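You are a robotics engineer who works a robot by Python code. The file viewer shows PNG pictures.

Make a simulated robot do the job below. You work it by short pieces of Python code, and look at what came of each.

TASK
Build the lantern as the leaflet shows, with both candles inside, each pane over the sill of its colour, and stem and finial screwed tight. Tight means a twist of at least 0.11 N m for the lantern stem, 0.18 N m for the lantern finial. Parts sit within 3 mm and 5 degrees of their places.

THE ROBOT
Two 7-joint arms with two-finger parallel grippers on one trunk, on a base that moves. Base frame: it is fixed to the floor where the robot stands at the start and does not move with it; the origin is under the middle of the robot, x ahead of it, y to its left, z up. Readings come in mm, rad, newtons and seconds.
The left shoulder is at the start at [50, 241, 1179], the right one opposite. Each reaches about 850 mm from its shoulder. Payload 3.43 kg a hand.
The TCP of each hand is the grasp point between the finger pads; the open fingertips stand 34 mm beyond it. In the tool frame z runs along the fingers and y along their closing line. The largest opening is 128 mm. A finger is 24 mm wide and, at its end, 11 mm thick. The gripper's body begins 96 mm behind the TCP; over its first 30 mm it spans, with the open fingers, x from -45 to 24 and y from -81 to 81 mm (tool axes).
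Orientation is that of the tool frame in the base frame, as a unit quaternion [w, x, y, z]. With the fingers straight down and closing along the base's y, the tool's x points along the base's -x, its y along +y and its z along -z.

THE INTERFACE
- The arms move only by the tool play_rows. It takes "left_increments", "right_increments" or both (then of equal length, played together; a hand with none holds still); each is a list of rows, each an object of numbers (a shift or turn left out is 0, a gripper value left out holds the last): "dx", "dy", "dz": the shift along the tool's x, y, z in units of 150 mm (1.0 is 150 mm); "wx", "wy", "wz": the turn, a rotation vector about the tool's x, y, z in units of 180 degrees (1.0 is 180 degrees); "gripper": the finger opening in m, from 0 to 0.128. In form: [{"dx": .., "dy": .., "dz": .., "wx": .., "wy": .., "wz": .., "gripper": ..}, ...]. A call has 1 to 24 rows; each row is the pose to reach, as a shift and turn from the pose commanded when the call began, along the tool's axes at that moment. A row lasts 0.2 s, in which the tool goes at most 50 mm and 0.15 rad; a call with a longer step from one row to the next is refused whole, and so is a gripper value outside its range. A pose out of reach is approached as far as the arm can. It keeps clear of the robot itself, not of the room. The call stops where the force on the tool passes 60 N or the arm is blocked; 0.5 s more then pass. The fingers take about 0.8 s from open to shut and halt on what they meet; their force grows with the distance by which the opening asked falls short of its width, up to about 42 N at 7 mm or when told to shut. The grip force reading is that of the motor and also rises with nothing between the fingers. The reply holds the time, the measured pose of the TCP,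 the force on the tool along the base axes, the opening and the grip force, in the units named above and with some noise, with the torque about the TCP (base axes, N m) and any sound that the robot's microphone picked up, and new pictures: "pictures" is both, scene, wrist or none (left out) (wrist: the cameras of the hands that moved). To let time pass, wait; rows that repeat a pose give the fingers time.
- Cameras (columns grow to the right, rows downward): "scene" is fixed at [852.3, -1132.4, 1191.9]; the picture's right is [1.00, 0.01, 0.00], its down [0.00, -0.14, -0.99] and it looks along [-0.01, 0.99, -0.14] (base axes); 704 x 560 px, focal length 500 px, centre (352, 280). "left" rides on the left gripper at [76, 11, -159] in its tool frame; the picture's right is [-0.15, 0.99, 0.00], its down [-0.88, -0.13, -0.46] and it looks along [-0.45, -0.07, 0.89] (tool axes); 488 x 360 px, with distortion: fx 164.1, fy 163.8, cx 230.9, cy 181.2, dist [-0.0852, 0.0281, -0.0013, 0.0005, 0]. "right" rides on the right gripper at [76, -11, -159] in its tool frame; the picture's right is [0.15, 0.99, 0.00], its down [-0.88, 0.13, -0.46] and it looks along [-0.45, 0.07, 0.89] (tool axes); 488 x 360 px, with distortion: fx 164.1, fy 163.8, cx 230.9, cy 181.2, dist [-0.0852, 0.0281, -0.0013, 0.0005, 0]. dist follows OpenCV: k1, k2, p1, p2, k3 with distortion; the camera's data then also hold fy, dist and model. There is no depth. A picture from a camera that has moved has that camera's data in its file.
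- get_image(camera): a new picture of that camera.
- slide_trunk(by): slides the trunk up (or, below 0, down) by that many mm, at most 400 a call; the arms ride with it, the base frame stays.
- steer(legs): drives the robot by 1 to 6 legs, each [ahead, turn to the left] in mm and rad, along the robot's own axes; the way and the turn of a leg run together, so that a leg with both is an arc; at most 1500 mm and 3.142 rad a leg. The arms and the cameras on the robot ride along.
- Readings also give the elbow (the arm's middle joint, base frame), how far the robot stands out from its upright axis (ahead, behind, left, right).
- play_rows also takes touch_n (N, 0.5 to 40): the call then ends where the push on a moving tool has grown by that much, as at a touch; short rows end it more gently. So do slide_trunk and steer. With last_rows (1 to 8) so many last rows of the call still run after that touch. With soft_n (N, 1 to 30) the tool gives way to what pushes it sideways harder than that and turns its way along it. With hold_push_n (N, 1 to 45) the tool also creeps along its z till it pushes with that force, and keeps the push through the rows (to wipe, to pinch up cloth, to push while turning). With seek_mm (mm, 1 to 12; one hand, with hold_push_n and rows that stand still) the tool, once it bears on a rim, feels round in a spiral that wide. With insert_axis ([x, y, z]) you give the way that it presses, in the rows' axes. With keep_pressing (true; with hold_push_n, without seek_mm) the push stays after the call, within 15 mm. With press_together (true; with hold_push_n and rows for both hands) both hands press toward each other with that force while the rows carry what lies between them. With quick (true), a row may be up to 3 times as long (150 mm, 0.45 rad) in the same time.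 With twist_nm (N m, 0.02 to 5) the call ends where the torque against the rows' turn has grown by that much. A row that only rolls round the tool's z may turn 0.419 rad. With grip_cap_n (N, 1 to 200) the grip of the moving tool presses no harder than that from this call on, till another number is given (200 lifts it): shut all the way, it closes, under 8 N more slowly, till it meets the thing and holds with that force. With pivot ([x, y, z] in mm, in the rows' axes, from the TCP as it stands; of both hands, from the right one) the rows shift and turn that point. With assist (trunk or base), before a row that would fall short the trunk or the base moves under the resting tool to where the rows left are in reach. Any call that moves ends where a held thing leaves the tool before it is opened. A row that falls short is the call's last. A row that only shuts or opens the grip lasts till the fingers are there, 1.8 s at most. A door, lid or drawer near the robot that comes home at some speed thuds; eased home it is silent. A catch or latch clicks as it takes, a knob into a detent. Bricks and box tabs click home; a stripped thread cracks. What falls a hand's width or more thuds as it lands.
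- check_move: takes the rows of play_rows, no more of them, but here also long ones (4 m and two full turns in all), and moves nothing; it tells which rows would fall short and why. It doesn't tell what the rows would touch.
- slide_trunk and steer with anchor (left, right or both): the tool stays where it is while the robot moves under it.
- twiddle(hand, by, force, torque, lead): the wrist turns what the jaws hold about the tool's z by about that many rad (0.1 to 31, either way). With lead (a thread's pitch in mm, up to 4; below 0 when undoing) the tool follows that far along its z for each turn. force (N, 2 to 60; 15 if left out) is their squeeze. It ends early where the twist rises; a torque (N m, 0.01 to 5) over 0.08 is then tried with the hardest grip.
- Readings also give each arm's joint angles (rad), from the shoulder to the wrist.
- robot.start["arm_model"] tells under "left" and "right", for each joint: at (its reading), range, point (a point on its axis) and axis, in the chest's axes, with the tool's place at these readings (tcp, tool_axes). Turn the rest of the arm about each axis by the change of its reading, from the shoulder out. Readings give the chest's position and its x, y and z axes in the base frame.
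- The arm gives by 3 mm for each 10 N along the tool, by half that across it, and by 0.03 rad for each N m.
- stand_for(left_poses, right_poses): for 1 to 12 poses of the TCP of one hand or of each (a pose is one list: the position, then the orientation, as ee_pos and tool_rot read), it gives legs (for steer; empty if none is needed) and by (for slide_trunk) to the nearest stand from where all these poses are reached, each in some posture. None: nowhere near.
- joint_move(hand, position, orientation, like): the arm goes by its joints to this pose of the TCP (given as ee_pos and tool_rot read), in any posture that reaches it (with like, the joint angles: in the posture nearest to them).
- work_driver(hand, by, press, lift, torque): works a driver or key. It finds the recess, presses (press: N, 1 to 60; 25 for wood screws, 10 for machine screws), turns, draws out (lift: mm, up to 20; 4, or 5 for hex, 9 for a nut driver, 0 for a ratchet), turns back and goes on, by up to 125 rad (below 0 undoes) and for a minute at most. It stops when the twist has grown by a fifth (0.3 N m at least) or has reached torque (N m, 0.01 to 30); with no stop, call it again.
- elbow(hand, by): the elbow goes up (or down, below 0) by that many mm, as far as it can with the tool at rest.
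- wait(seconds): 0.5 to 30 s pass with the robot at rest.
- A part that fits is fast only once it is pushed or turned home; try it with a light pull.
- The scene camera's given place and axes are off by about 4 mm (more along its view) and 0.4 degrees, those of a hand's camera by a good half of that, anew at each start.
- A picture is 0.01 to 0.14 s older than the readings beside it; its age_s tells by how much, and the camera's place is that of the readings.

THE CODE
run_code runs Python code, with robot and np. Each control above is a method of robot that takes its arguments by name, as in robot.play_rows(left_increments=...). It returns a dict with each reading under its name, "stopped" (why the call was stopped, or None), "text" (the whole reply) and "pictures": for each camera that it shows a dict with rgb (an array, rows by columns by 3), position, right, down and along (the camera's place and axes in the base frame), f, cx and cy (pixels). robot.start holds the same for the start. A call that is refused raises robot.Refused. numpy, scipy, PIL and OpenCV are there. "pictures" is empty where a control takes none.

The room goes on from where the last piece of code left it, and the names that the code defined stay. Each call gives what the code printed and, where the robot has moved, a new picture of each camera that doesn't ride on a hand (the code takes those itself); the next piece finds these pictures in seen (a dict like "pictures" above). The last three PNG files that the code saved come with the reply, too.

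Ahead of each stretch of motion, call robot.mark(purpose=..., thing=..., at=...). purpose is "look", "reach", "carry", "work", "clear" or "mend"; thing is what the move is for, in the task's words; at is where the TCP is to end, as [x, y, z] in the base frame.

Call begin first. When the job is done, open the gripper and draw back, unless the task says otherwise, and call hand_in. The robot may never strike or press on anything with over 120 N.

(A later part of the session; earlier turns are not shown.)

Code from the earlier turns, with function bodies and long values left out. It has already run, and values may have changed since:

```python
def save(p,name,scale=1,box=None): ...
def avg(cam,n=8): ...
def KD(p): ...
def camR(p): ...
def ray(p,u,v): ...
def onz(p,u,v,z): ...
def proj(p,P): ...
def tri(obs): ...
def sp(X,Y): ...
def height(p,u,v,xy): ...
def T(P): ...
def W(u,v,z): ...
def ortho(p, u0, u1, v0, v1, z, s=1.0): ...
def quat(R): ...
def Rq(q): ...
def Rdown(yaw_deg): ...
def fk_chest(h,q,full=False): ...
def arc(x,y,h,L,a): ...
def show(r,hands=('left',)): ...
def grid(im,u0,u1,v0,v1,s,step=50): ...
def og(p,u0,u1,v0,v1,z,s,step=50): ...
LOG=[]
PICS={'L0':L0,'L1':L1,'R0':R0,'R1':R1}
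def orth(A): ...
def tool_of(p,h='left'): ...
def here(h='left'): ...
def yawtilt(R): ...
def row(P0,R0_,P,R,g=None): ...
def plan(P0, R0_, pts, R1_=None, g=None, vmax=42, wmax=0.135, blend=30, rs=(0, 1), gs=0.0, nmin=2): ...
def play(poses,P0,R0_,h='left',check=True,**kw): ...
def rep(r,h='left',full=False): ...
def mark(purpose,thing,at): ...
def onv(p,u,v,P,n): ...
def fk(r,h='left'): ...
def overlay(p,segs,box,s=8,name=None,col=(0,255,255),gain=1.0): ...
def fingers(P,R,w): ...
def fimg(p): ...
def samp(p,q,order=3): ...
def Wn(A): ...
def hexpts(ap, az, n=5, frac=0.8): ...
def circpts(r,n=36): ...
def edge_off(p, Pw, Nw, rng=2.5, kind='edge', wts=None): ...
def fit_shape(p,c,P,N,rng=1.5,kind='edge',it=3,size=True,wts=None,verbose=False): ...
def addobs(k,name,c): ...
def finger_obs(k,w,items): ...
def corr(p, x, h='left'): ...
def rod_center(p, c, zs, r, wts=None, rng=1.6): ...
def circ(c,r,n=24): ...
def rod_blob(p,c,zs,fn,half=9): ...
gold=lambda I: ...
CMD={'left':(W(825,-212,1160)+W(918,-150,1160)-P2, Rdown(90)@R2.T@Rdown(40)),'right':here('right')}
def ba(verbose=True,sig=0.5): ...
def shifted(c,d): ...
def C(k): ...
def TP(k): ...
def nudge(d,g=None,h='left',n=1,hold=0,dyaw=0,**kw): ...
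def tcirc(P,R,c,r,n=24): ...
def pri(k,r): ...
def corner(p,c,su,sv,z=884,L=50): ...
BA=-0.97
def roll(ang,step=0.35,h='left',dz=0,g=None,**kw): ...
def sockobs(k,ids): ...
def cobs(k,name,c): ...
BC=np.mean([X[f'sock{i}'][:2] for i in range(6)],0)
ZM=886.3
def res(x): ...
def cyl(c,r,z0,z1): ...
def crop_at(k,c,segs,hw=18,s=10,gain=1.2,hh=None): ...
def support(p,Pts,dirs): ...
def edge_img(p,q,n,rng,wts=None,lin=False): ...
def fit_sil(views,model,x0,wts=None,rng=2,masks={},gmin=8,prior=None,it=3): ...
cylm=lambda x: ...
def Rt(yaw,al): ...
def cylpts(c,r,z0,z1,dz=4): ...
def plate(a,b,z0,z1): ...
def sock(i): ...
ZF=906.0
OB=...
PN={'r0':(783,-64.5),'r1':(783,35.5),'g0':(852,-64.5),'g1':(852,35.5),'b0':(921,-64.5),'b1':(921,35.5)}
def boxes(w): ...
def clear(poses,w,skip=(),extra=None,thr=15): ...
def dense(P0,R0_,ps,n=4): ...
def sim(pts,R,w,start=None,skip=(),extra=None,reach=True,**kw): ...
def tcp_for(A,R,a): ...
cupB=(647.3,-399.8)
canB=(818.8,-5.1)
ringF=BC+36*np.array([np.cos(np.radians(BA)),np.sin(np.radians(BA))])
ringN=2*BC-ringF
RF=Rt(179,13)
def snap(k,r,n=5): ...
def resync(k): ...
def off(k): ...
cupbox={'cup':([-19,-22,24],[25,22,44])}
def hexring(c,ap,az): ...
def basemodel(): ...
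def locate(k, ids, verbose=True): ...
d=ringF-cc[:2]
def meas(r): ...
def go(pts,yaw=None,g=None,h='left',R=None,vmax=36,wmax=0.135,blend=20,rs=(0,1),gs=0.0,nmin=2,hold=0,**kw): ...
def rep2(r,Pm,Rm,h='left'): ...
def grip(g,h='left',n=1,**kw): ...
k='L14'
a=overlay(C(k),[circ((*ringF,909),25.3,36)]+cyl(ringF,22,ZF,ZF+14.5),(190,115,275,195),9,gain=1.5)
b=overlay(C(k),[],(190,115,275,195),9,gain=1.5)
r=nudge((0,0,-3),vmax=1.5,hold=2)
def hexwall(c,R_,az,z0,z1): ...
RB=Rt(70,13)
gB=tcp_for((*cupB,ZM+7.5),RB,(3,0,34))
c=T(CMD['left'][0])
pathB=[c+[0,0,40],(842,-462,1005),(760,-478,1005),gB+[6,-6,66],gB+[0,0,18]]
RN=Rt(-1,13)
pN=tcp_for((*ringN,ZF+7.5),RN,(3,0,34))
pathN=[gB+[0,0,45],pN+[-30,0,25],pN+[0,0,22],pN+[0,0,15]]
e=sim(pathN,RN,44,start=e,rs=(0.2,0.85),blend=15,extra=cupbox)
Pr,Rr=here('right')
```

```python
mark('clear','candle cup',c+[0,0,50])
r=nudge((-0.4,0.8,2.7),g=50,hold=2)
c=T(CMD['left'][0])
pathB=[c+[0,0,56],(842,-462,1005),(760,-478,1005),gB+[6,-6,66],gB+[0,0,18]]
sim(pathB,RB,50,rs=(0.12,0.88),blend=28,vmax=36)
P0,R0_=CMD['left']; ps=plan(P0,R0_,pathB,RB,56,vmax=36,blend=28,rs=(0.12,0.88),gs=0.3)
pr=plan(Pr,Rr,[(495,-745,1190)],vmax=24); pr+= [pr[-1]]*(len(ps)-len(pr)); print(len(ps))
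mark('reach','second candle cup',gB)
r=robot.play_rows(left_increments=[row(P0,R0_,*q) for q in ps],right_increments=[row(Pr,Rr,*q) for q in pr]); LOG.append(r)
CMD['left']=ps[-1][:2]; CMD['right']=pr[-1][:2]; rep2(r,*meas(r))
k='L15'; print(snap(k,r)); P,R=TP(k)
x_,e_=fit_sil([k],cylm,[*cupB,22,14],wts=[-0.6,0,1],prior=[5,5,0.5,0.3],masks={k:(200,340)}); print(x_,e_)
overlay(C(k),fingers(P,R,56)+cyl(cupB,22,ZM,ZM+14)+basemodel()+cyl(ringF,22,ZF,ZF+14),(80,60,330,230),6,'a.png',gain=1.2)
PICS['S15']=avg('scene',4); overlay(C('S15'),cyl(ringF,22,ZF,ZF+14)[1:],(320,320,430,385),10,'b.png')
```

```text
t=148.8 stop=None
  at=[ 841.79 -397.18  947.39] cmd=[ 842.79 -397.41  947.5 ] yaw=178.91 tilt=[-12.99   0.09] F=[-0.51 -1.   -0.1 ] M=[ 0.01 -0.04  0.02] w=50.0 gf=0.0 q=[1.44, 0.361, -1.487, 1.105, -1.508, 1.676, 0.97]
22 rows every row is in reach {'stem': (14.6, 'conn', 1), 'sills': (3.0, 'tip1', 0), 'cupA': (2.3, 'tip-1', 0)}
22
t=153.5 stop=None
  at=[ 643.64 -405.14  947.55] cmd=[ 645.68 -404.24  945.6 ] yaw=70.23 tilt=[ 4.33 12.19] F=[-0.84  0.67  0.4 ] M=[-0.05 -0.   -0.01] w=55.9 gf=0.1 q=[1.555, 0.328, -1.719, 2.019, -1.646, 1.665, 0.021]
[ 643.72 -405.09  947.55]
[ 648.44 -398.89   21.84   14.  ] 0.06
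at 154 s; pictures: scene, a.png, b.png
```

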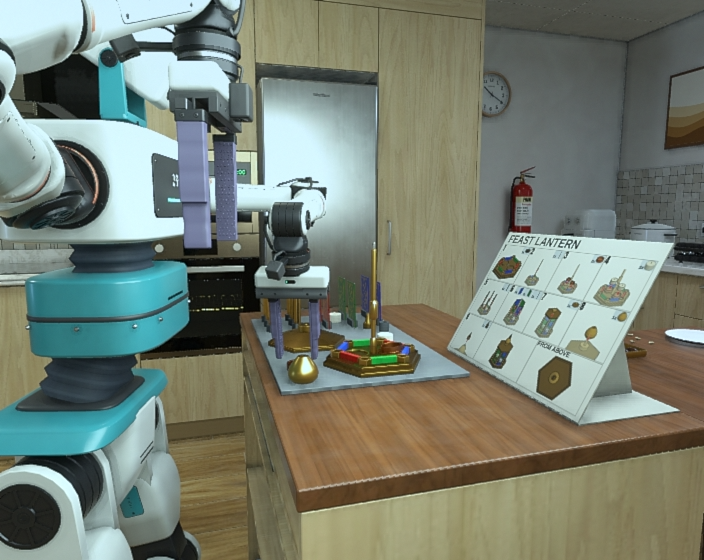

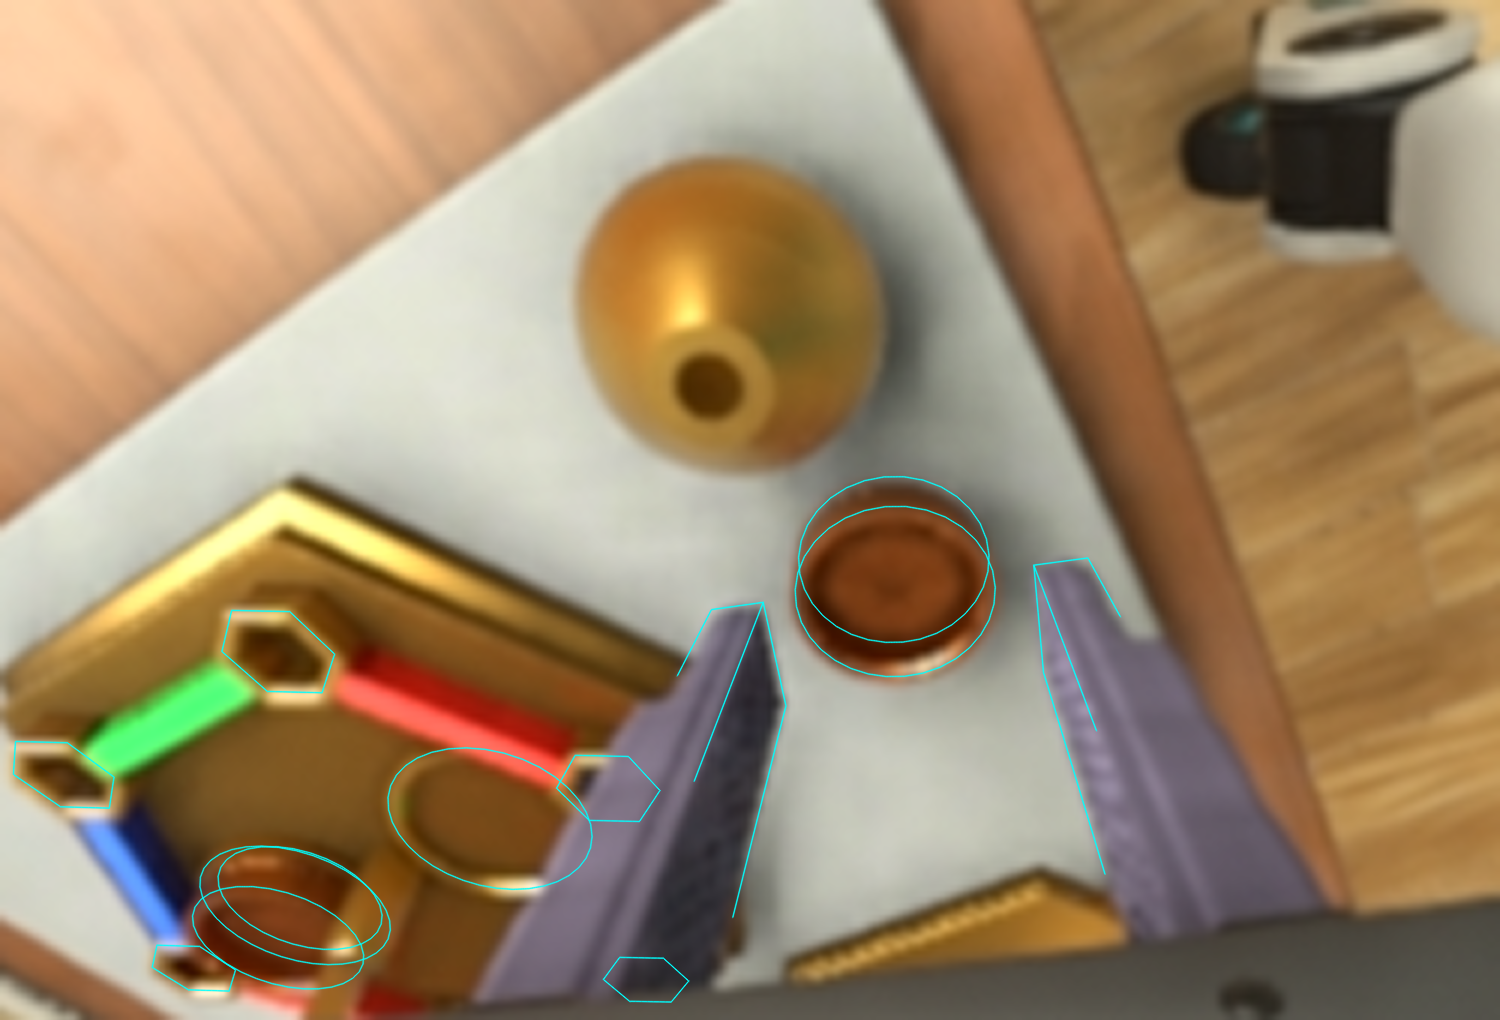

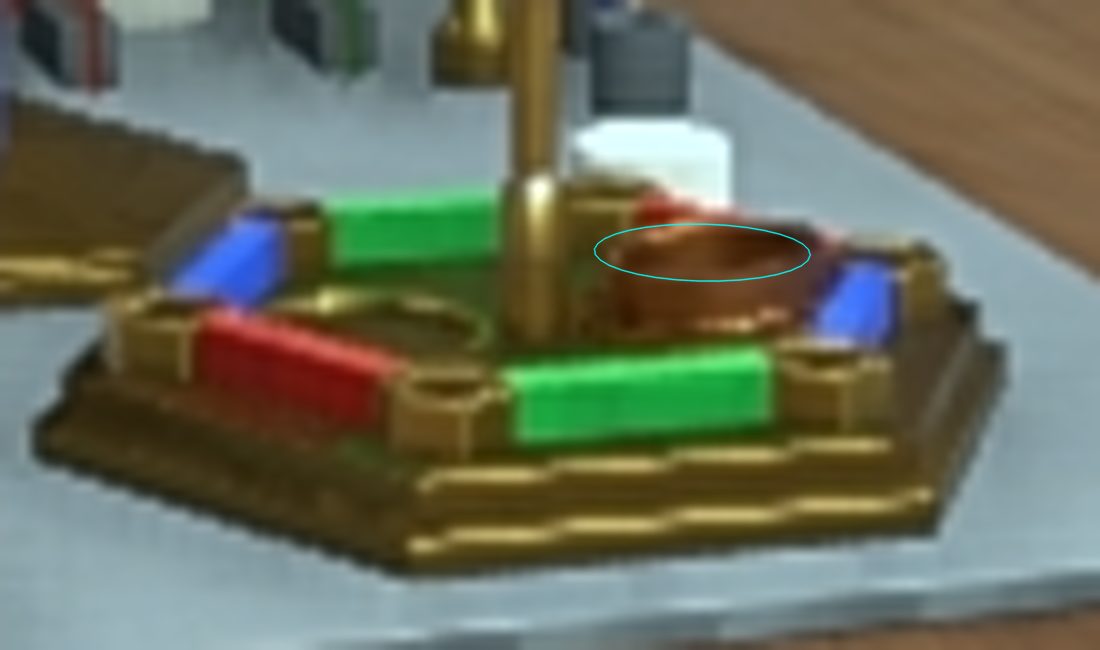

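```python
gB=tcp_for((648.4,-398.9,ZM+7.3),RB,(3,0,34))
r=go([gB+off('L15')*[0.8,0.8,0.6]],vmax=8,nmin=3)
r=grip(0,grip_cap_n=18); zg=T(meas(r)[0])[2]
c=T(CMD['left'][0])
pathN=[c+[0,0,45],pN+[-30,0,25],pN+[0,0,22],pN+[0,0,15]]
mark('carry','second candle cup',pN)
r=go(pathN,R=RN,rs=(0.2,0.85),blend=15,vmax=30)
k='L16'; print(snap(k,r),T(r['left_elbow'])); print(locate(k,[2,3,4]))
P,R=TP(k); cc=T(P+R@np.array([3,0,34])); print('cup axis point',cc,ringN)
a=overlay(C(k),basemodel()+cyl(cc[:2],22,cc[2]-7.3,cc[2]+6.5),(160,90,310,220),8,'a.png',gain=1.3)
```

```text
t=154.7 stop=None
  at=[ 646.66 -403.15  927.92] cmd=[ 648.36 -402.66  926.23] yaw=70.13 tilt=[ 4.34 12.09] F=[ 0.44 -0.97 -0.3 ] M=[-0.01 -0.05  0.  ] w=55.9 gf=0.0 q=[1.522, 0.332, -1.754, 2.004, -1.695, 1.637, 0.009]
t=156.0 stop=None
  at=[ 646.54 -403.36  927.92] cmd=[ 648.36 -402.66  926.23] yaw=70.13 tilt=[ 4.34 12.09] F=[-0.58  0.49  0.3 ] M=[-0.02  0.02  0.03] w=44.0 gf=16.1 q=[1.522, 0.332, -1.752, 2.004, -1.695, 1.637, 0.01]
t=159.8 stop=None
  at=[ 759.65 -394.83  963.26] cmd=[ 761.23 -395.34  962.3 ] yaw=-0.88 tilt=[12.77 -0.26] F=[ 0.49 -0.46 -1.  ] M=[-0.03 -0.01 -0.03] w=43.9 gf=16.1 q=[1.625, 0.565, -1.744, 1.955, -1.808, 1.431, -1.499]
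[ 759.73 -394.79  963.26] [ 703.75  -94.75 1239.7 ]
  sock 2 [ 0.88 -0.03] -0.38 0.43
  sock 3 [1.19 0.08] -0.11 0.21
  sock 4 [1.29 0.35] -0.11 0.23
[ 758.61 -394.92  963.26]
cup axis point [ 763.27 -395.03  929.44] [ 765.95 -395.42]
at 160 s; pictures: scene, a.png
```

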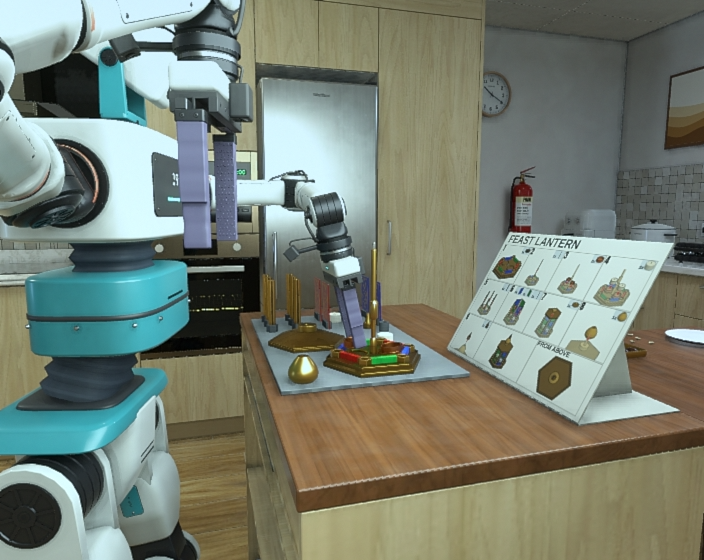

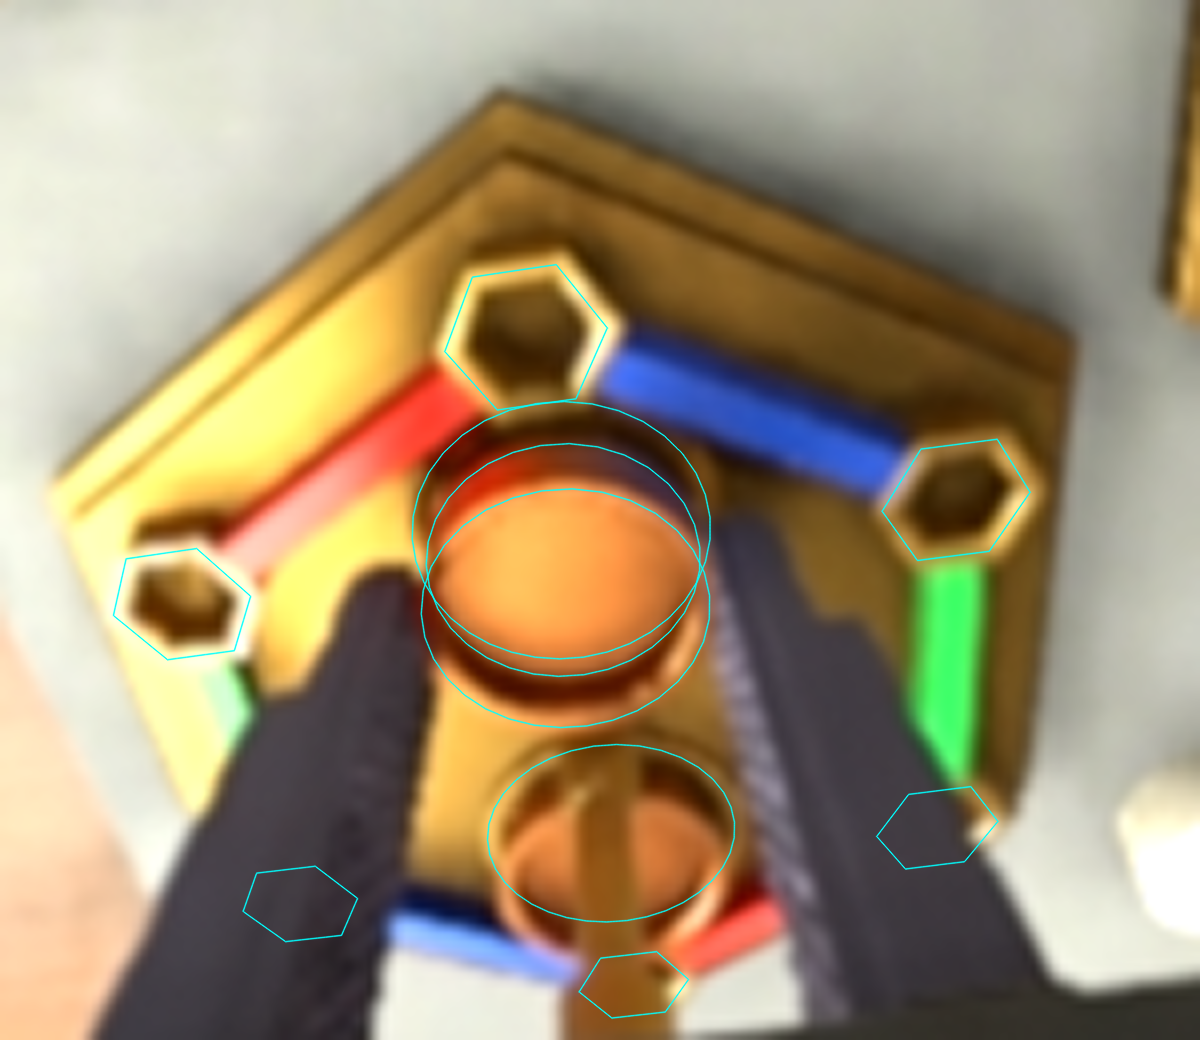

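```python
c=T(CMD['left'][0]); d=[2.4,-0.4]
r=go([c+[*d,-5],c+[*d,-20]],vmax=3,blend=2,touch_n=4,last_rows=1) if False else go([c+[*d,-5],c+[*d,-20]],vmax=3,blend=2,touch_n=5)
k='L17'; print(snap(k,r)); print(locate(k,[2,3,4]))
a=overlay(C(k),[circ((*ringN,909),25.3,36)]+cyl(ringN,22,ZF,ZF+14),(190,115,275,195),9,gain=1.2); b=overlay(C(k),[],(190,115,275,195),9,gain=1.2)
save(np.hstack([a,b]),'a.png')
```

```text
t=162.4 stop=stopped in row 10 (left hand): the force on the tool changed by as much as was asked; the comma
  at=[ 762.45 -395.06  946.37] cmd=[ 763.63 -395.74  946.31] yaw=-0.92 tilt=[12.68 -0.27] F=[ 0.1  -0.35  0.9 ] M=[-0.02 -0.03  0.  ] w=43.9 gf=16.1 q=[1.595, 0.562, -1.763, 1.937, -1.843, 1.407, -1.501]
[ 762.53 -395.01  946.37]
  sock 2 [ 0.76 -0.12] -0.21 0.35
  sock 3 [0.99 0.09] 0.01 0.27
  sock 4 [0.87 0.4 ] -0.08 0.21
[ 761.66 -395.13  946.37]
at 162 s; pictures: scene, a.png
```

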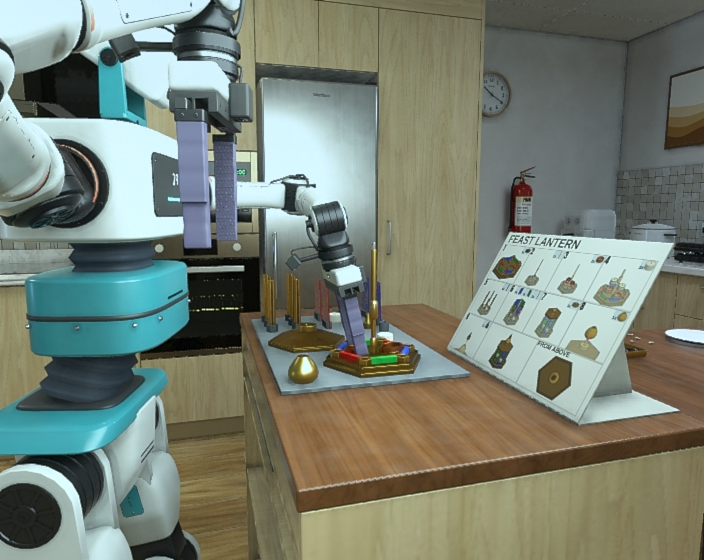

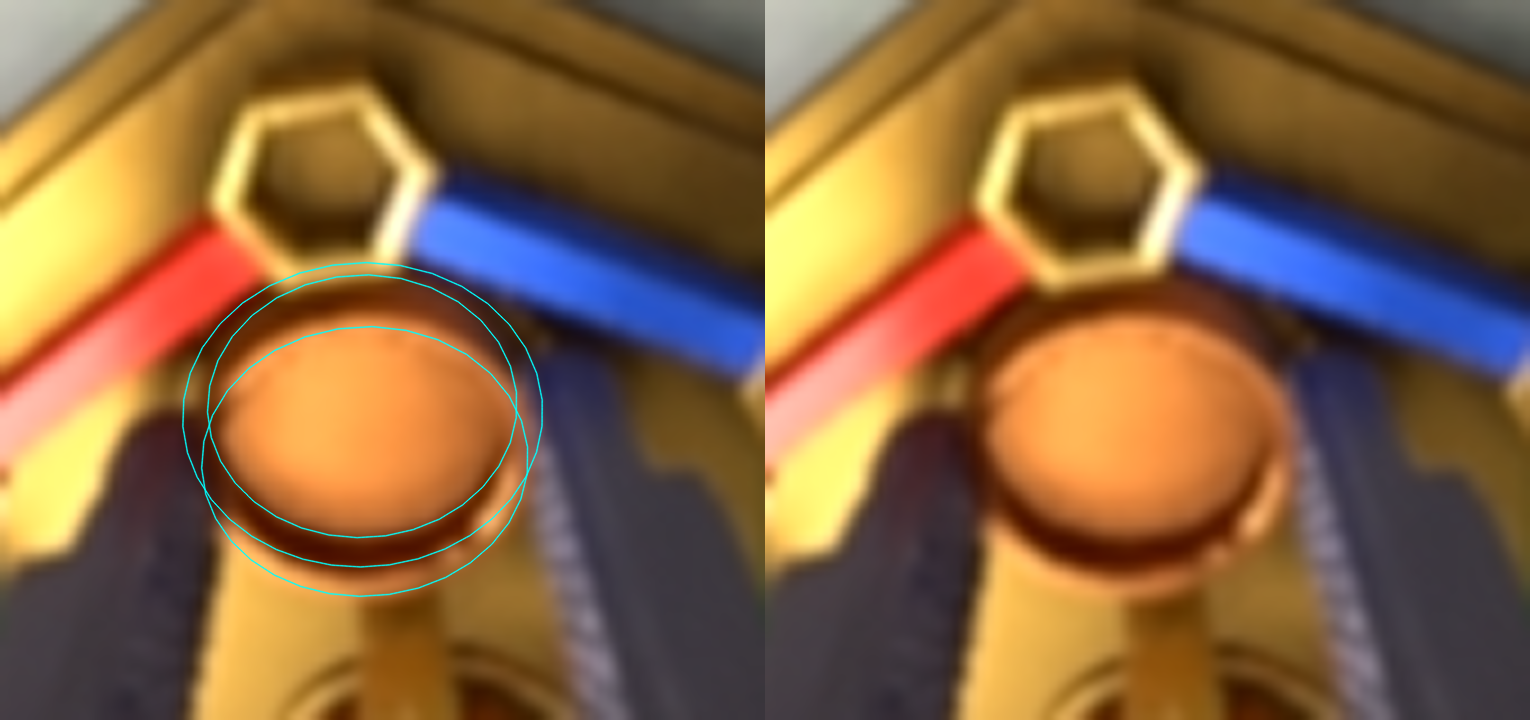

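```python
for k,ids in (('L13',[0,1,5]),('L14',[0,1,5]),('L16',[2,3,4]),('L17',[2,3,4]),('L11',[1,2]),('L15',[4,5])): sockobs(k,ids)
X=ba()
```

```text
L13 0 [ 0.29 -0.09  0.  ] -0.16 0.39
L13 1 [-0.38  0.15  0.  ] -0.36 0.56
L13 5 [ 0.35 -0.01  0.  ] -0.25 0.23
L14 0 [ 0.31 -0.07  0.  ] -0.36 0.33
L14 1 [-0.58 -0.02  0.  ] -0.35 0.6
L14 5 [0.49 0.18 0.  ] -0.23 0.29
L16 2 [-0.29 -0.08  0.  ] -0.37 0.43
L16 3 [-0.1 -0.   0. ] -0.1 0.21
L16 4 [0.16 0.02 0.  ] -0.1 0.23
L17 2 [-0.19 -0.14  0.  ] -0.22 0.42
L17 3 [-0.06  0.    0.  ] 0.01 0.27
L17 4 [-0.03  0.07  0.  ] -0.08 0.21
L11 1 [-0.69 -0.77  0.  ] 0.05 0.26
L11 2 [-0.99 -0.69  0.  ] -0.16 0.33
L15 4 [1.11 0.51 0.  ] 0.01 0.58
L15 5 [1.49 0.85 0.  ] -0.06 0.51
mount [-0.29 -0.07 -0.58 -0.08  0.02 -0.28] +- [0.38 0.24 0.83 0.05 0.07 0.06] fing [-0.23  0.3  -0.09] rms 0.49950921243672297
 offset at depth 0 [-0.29  0.54 -0.54] +- [0.23 0.12 0.83]
 offset at depth 50 [-0.27  0.61 -0.54] +- [0.2  0.11 0.83]
 offset at depth 150 [-0.24  0.76 -0.54] +- [0.18 0.13 0.83]
 offset at depth 230 [-0.22  0.88 -0.54] +- [0.21 0.18 0.83]
  L0 [ 0.14  0.16  0.07  0.01 -0.01  0.  ] [ 429.75   96.65 1111.08]
  L1 [ 1.2   1.09  0.03  0.   -0.   -0.02] [ 722.78 -279.5  1155.88]
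  L10 [ 0.42  0.1  -0.7   0.01 -0.01 -0.01] [ 801.61 -395.28 1086.81]
  L11 [ 0.19  1.21 -0.54  0.01  0.   -0.  ] [ 858.48 -169.37  949.97]
  L13 [ 0.28 -0.07 -0.04 -0.   -0.01 -0.01] [ 840.93 -395.21  961.38]
  L14 [-0.03  1.91 -0.01 -0.    0.   -0.02] [ 842.48 -397.07  948.09]
  L15 [ 0.47  0.51  0.24 -0.    0.01 -0.  ] [ 643.57 -405.02  947.45]
  L16 [ 0.13 -0.62 -0.14 -0.    0.   -0.01] [ 759.45 -394.94  963.37]
  L17 [-0.19 -0.51  0.71 -0.   -0.    0.  ] [ 762.39 -395.12  946.65]
  L2 [-0.68  0.17  0.02 -0.01 -0.02 -0.  ] [ 826.5  -211.24 1159.51]
  L3 [ 0.08 -0.39  0.25  0.    0.01  0.03] [ 916.01 -149.94 1161.11]
  L4 [-1.27 -0.31  0.11 -0.01  0.    0.  ] [ 913.81 -150.44 1069.08]
  L5 [-0.41 -1.35 -0.27 -0.02  0.   -0.01] [ 913.24 -150.02 1114.34]
  L6 [-0.5  -0.43 -0.22 -0.01 -0.   -0.  ] [ 801.46 -397.55 1112.34]
  L8 [-0.09 -1.08 -0.31 -0.01  0.01  0.08] [ 801.29 -395.39 1090.44]
  L9 [ 1.04 -1.12 -1.07  0.   -0.02  0.01] [ 802.51 -395.78 1087.62]
  collar [ 702.42 -211.09  931.82]
  hole [ 702.46 -211.16  932.17]
  matFL [958.55  90.6  886.73]
  matFR [ 957.52 -508.8   887.41]
  matNL [597.21  89.8  887.77]
  matNR [ 599.48 -509.3   888.14]
  post0 [ 638.42  -73.62 1018.82]
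  post1 [ 638.37  -13.38 1018.82]
  post3 [ 702.97  -72.77 1018.81]
  post4 [ 703.54  -13.44 1018.81]
  post5 [ 703.3    46.42 1018.82]
  sock0 [ 876.93 -397.37  917.46]
  sock1 [ 840.42 -331.93  917.5 ]
  sock2 [ 765.67 -330.67  917.47]
  sock3 [ 727.33 -394.82  917.48]
  sock4 [ 763.62 -460.12  917.48]
  sock5 [ 838.27 -461.42  917.44]
at 162 s; pictures: none, as the robot has not moved
```

```python
ZS=917.5; ZM=887.5; ZF=906.2; BC=np.mean([X[f'sock{i}'][:2] for i in range(6)],0); print(BC)
ringF=BC+36*np.array([np.cos(np.radians(BA)),np.sin(np.radians(BA))]); ringN=2*BC-ringF
OB['cupB']=cylpts(ringN,22,ZF,ZF+14.5)
print('canB',fit_sil(['L1','L4','L6'],cylm,[819,-5,18.1,24],wts=[-1,-1,-1],masks={'L1':(0,120),'L4':(290,70),'L6':(330,200)},prior=[5,5,0.2,0.5]))
RC=Rt(0,9.5); gC=tcp_for((*canB,ZM+24-7.5),RC,(0,0,34)); print(gC)
c=T(CMD['left'][0])
pathC=[c+[0,0,60],(752,-330,1030),(800,-150,1075),gC+[3,0,140],gC+[2,0,22]]
e=sim(pathC,RC,50,rs=(0.25,0.6),blend=35,vmax=40); e=sim([gC],RC,46,start=e)
RN2=Rt(0,9.5); pN2=tcp_for((*ringN,ZF+2+24-7.5),RN2,(0,0,34))
canbox={'can':([-18,-18,26],[18,18,52])}
pathN2=[gC+[2,0,150],(790,-150,1085),(745,-330,1010),pN2+[-6,0,32],pN2+[0,0,20]]
e=sim(pathN2,RN2,36,start=e,blend=30,extra=canbox,skip=['canB']); sim([pN2],RN2,36,start=e)
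```

```text
[ 802.04 -396.06]
canB (array([819.12,  -6.08,  18.03,  23.3 ]), 0.19)
[813.19  -5.1  937.53]
17 rows every row is in reach {'stem': (12.1, 'conn', 3), 'sills': (4.6, 'tip-1', 0), 'cupB': (2.7, 'tip1', 3), 'r0': (10.6, 'fing-1', 67), 'r1': (10.6, 'fing1', 67)}
2 rows every row is in reach {'canB': (4.9, 'tip1', 7), 'r0': (5.0, 'fing-1', 7), 'r1': (5.0, 'fing1', 7)}
16 rows every row is in reach {'r0': (5.4, 'fing-1', 0), 'r1': (5.4, 'fing1', 0), 'g0': (12.6, 'can', 16), 'g1': (9.6, 'can', 15), 'stem': (9.1, 'conn', 63), 'cupB': (4.0, 'can', 63), 'sills': (10.7, 'can', 63)}
2 rows every row is in reach {'stem': (9.0, 'conn', 5), 'cupB': (2.1, 'tip1', 7), 'sills': (7.9, 'tip1', 7)}
at 162 s; pictures: scene
```

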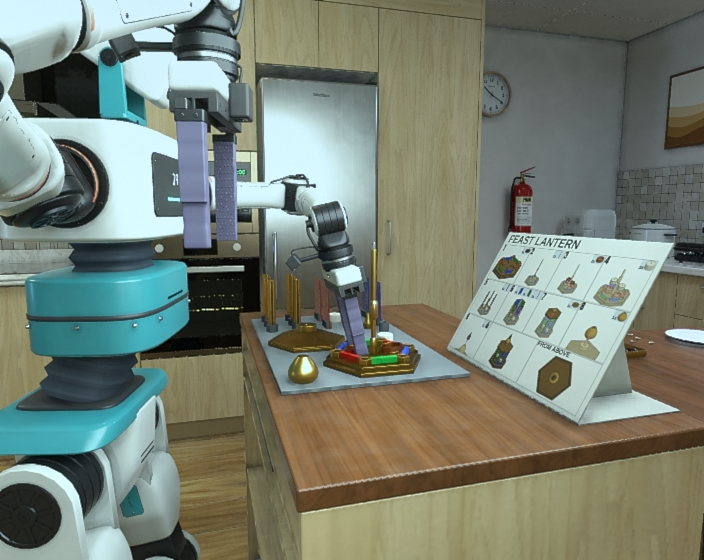

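```python
mark('work','second candle cup',c+[0,0,-2])
r=nudge((0,0,-2.5),vmax=1.5,hold=1)
mark('clear','second candle cup',c+[0,0,50])
r=nudge((-0.5,0.3,2.5),g=50,hold=2)
c=T(CMD['left'][0])
pathC=[c+[0,0,60],(750,-330,1030),(800,-150,1078),gC+[3,0,142],gC+[2,0,24]]
mark('reach','candle',gC)
r=go(pathC,R=RC,g=46,gs=0.3,rs=(0.25,0.6),blend=35,vmax=36)
k='L18'; print(snap(k,r)); P,R=TP(k)
x_,e_=fit_sil([k],cylm,[*canB,18.1,24],wts=[-1,-1,-1],prior=[5,5,0.3,0.3],masks={k:(0,180)}); print(x_,e_)
def panebox(c,z1=1006): return [Wn([(c[0],c[1]-33,ZM),(c[0],c[1]-33,z1),(c[0],c[1]+33,z1),(c[0],c[1]+33,ZM)])]
overlay(C(k),fingers(P,R,46)+cyl(x_[:2],18.1,ZM,ZM+24)+sum([panebox(PN[q]) for q in ('r0','r1','g0','g1')],[]),(80,60,380,230),5,'a.png',gain=1.2)
PICS['S18']=avg('scene',4); save(np.vstack([overlay(C('S18'),[],(320,320,430,375),10),overlay(C('S18'),[],(280,240,390,335),10)]),'b.png')
```

```text
t=163.0 stop=None
  at=[ 762.83 -395.42  946.37] cmd=[ 763.63 -395.74  943.81] yaw=-0.89 tilt=[12.74 -0.2 ] F=[-0.98  1.24  6.7 ] M=[0.13 0.01 0.03] w=43.9 gf=15.7 q=[1.593, 0.559, -1.763, 1.934, -1.845, 1.407, -1.503]
t=164.1 stop=None
  at=[ 762.63 -395.41  946.3 ] cmd=[ 763.13 -395.44  946.31] yaw=-0.90 tilt=[12.67 -0.19] F=[-0.64 -0.75 -0.8 ] M=[ 0.03 -0.01 -0.03] w=54.1 gf=0.1 q=[1.593, 0.559, -1.763, 1.934, -1.843, 1.407, -1.503]
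t=168.4 stop=None
  at=[815.44  -7.27 963.22] cmd=[815.19  -5.1  961.53] yaw=-0.24 tilt=[9.58 0.19] F=[-0.72 -0.31  0.7 ] M=[ 0.02 -0.03  0.  ] w=45.5 gf=0.1 q=[1.566, 1.548, -1.67, 1.801, -1.679, 1.325, -2.635]
[815.52  -7.23 963.22]
[818.96  -6.47  18.73  24.03] 0.26
at 168 s; pictures: scene, a.png, b.png
```

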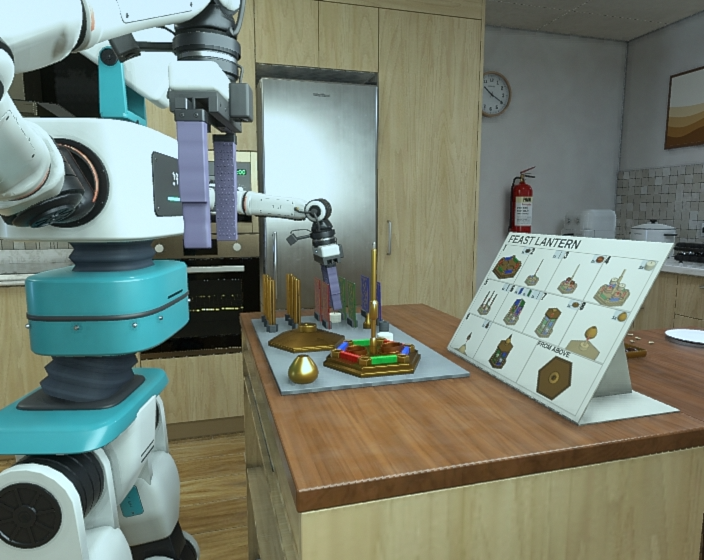

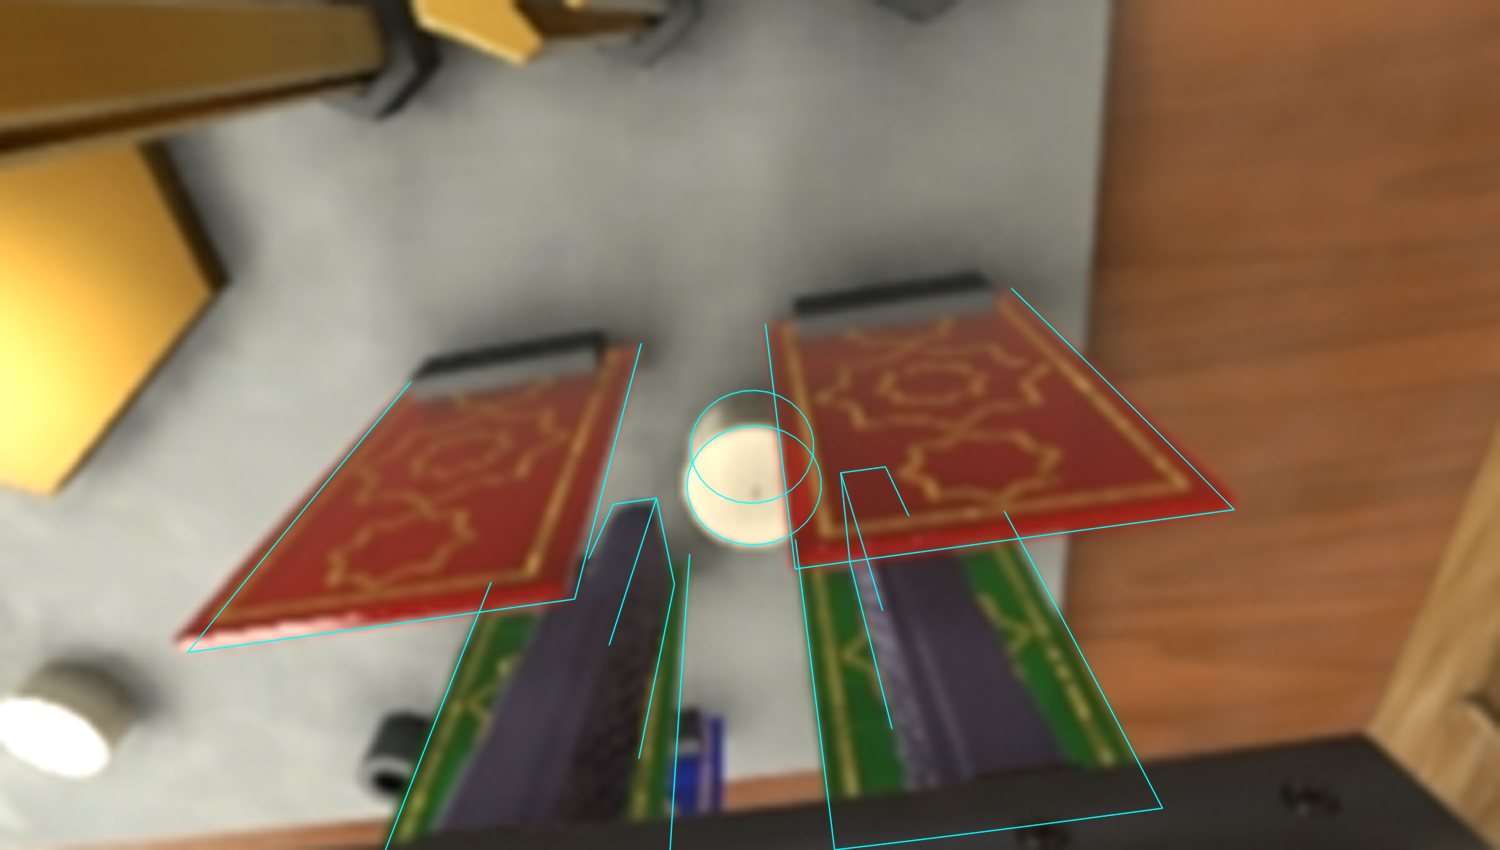

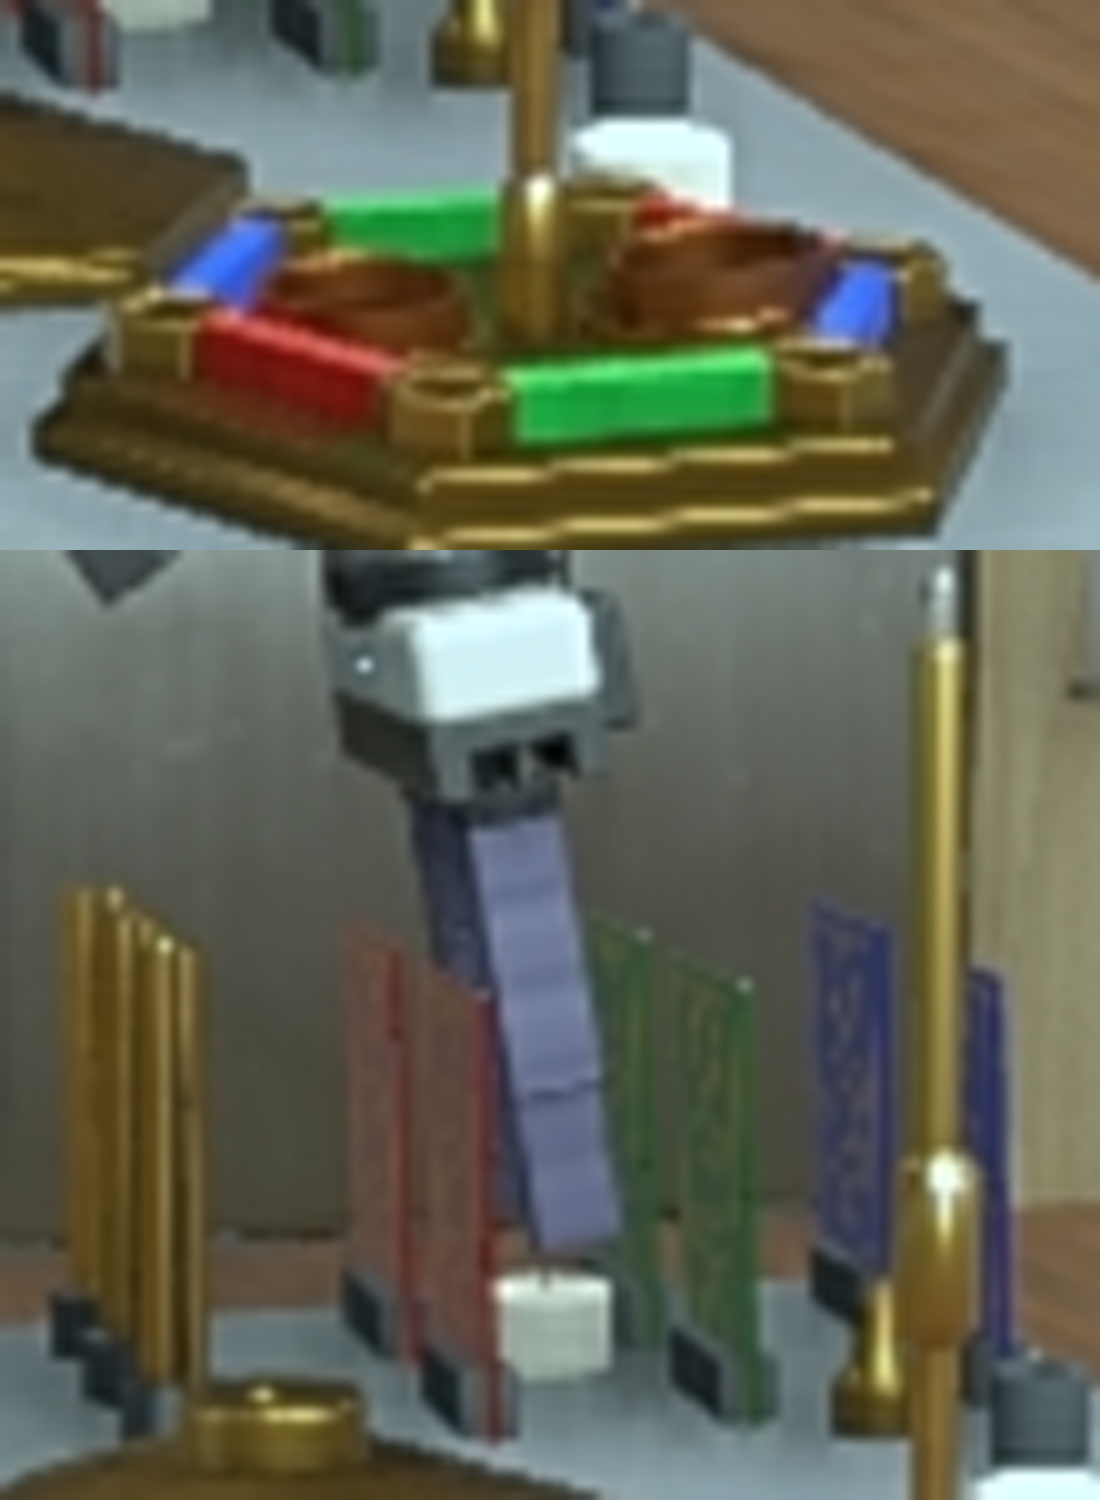

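```python
gC=tcp_for((818.8,-6.3,ZM+24-7.8),RC,(0,0,34))
r=go([gC+off('L18')*[0.8,0.7,0.7]],vmax=8,nmin=4)
r=grip(0,grip_cap_n=16); zg=T(meas(r)[0])[2]
c=T(CMD['left'][0])
pathN2=[c+[2,0,152],(790,-150,1088),(745,-330,1010),pN2+[-6,0,32],pN2+[0,0,19]]
mark('carry','candle',pN2)
r=go(pathN2,R=RN2,blend=30,vmax=34)
k='L19'; print(snap(k,r)); print(locate(k,[2,3,4]))
P,R=TP(k); cc=T(P+R@np.array([0,0,34])); print('candle axis point',cc,ringN)
ztop=ZM+24+(T(P)[2]-zg)
c2,dr,e=fit_shape(C(k),(*cc[:2],ztop),*circpts(18.2),rng=2,kind='proj',wts=[-1,-1,-1]); print('candle top',c2,dr,e)
a=overlay(C(k),basemodel()+cyl(c2[:2],18.2,ztop-24,ztop)+[circ((*ringN,ZF+14),22,36),circ((*ringN,ZF+14),19,36)],(175,100,290,205),7,gain=1.1)
b=overlay(C(k),[],(175,100,290,205),7,gain=1.1); save(np.hstack([a,b]),'a.png')
PICS['S19']=avg('scene',4); overlay(C('S19'),[],(325,315,405,370),14,'b.png')
```

```text
t=169.9 stop=None
  at=[811.99  -4.72 936.62] cmd=[812.92  -4.81 936.05] yaw=-0.21 tilt=[9.57 0.1 ] F=[-0.25 -0.13  0.2 ] M=[ 0.    0.01 -0.02] w=45.5 gf=0.1 q=[1.515, 1.548, -1.7, 1.799, -1.702, 1.244, -2.628]
t=171.1 stop=None
  at=[811.89  -4.39 936.57] cmd=[812.92  -4.81 936.05] yaw=-0.20 tilt=[9.57 0.11] F=[-0.29  0.09 -0.6 ] M=[-0.01  0.01 -0.01] w=35.5 gf=15.4 q=[1.515, 1.55, -1.7, 1.799, -1.702, 1.244, -2.628]
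t=175.5 stop=None
  at=[ 759.92 -394.76  977.78] cmd=[ 760.44 -395.45  977.23] yaw=-0.10 tilt=[9.31 0.17] F=[-0.15 -0.16 -0.3 ] M=[-0.01 -0.04 -0.04] w=35.5 gf=14.6 q=[1.543, 0.572, -1.607, 1.908, -1.772, 1.534, -1.56]
[ 760.   -394.72  977.78]
  sock 2 [ 0.8  -0.45] -0.2 0.45
  sock 3 [ 1.   -0.45] -0.09 0.23
  sock 4 [ 1.07 -0.4 ] -0.08 0.25
[ 759.05 -394.29  977.78]
candle axis point [ 764.57 -394.19  944.24] [ 766.05 -395.45]
candle top [ 766.15 -394.37  952.72] 0.07050800240081513 0.6585716953770632
at 176 s; pictures: scene, a.png, b.png
```

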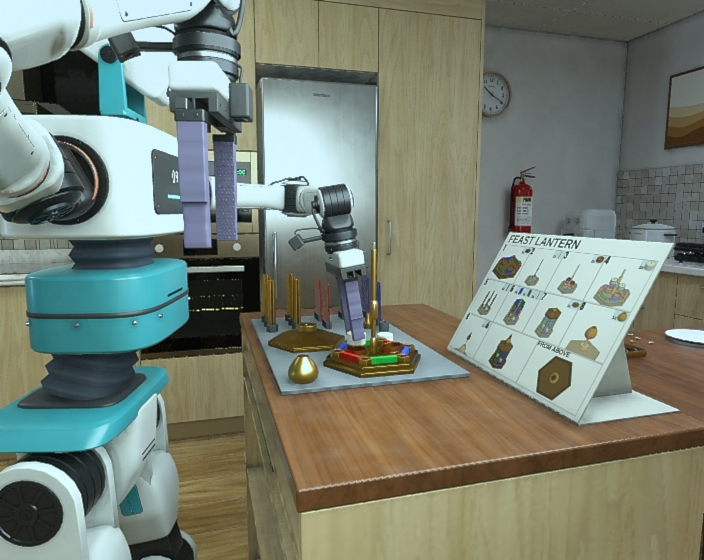

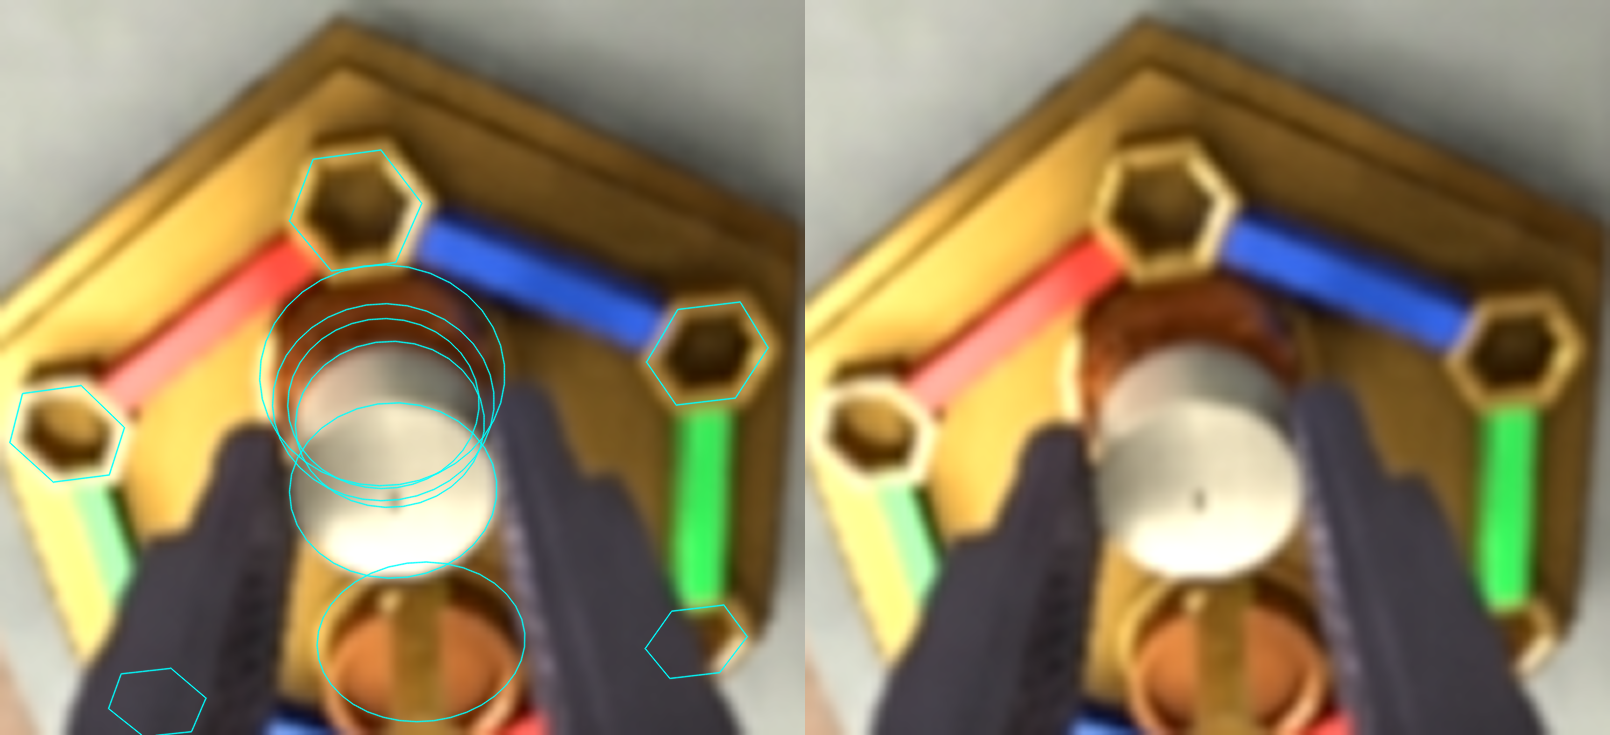

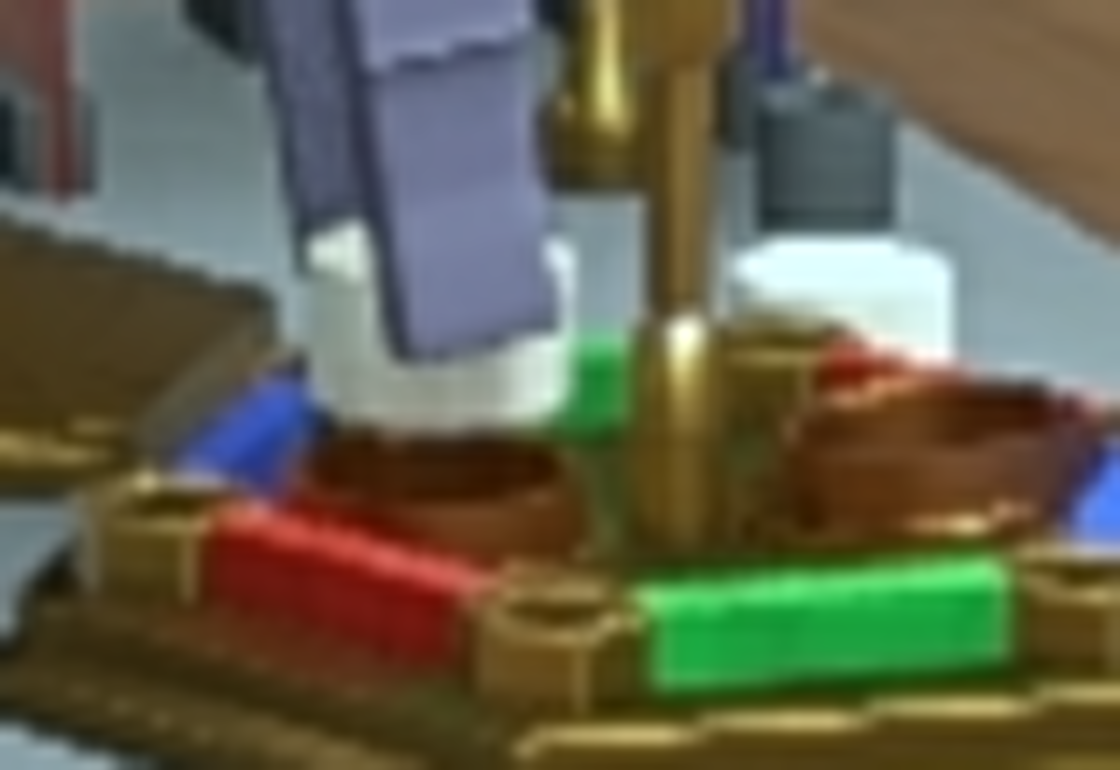

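```python
c=T(CMD['left'][0]); d=[-0.3,-0.8]
r=go([c+[*d,-5],c+[*d,-25]],vmax=3.5,blend=2,touch_n=5)
print('candle bottom',ZM+T(meas(r)[0])[2]-zg)
PICS['S20']=avg('scene',4); overlay(C('S20'),[],(325,315,405,370),14,'b.png')
```

```text
t=177.8 stop=stopped in row 9 (left hand): the force on the tool changed by as much as was asked; the comman
  at=[ 759.99 -396.14  958.71] cmd=[ 760.14 -396.25  958.75] yaw=-0.25 tilt=[9.3  0.21] F=[ 0.86 -0.26 -0.1 ] M=[ 0.    0.   -0.03] w=35.5 gf=15.2 q=[1.511, 0.565, -1.628, 1.897, -1.81, 1.508, -1.557]
candle bottom 909.6459112730561
at 178 s; pictures: scene, b.png
```

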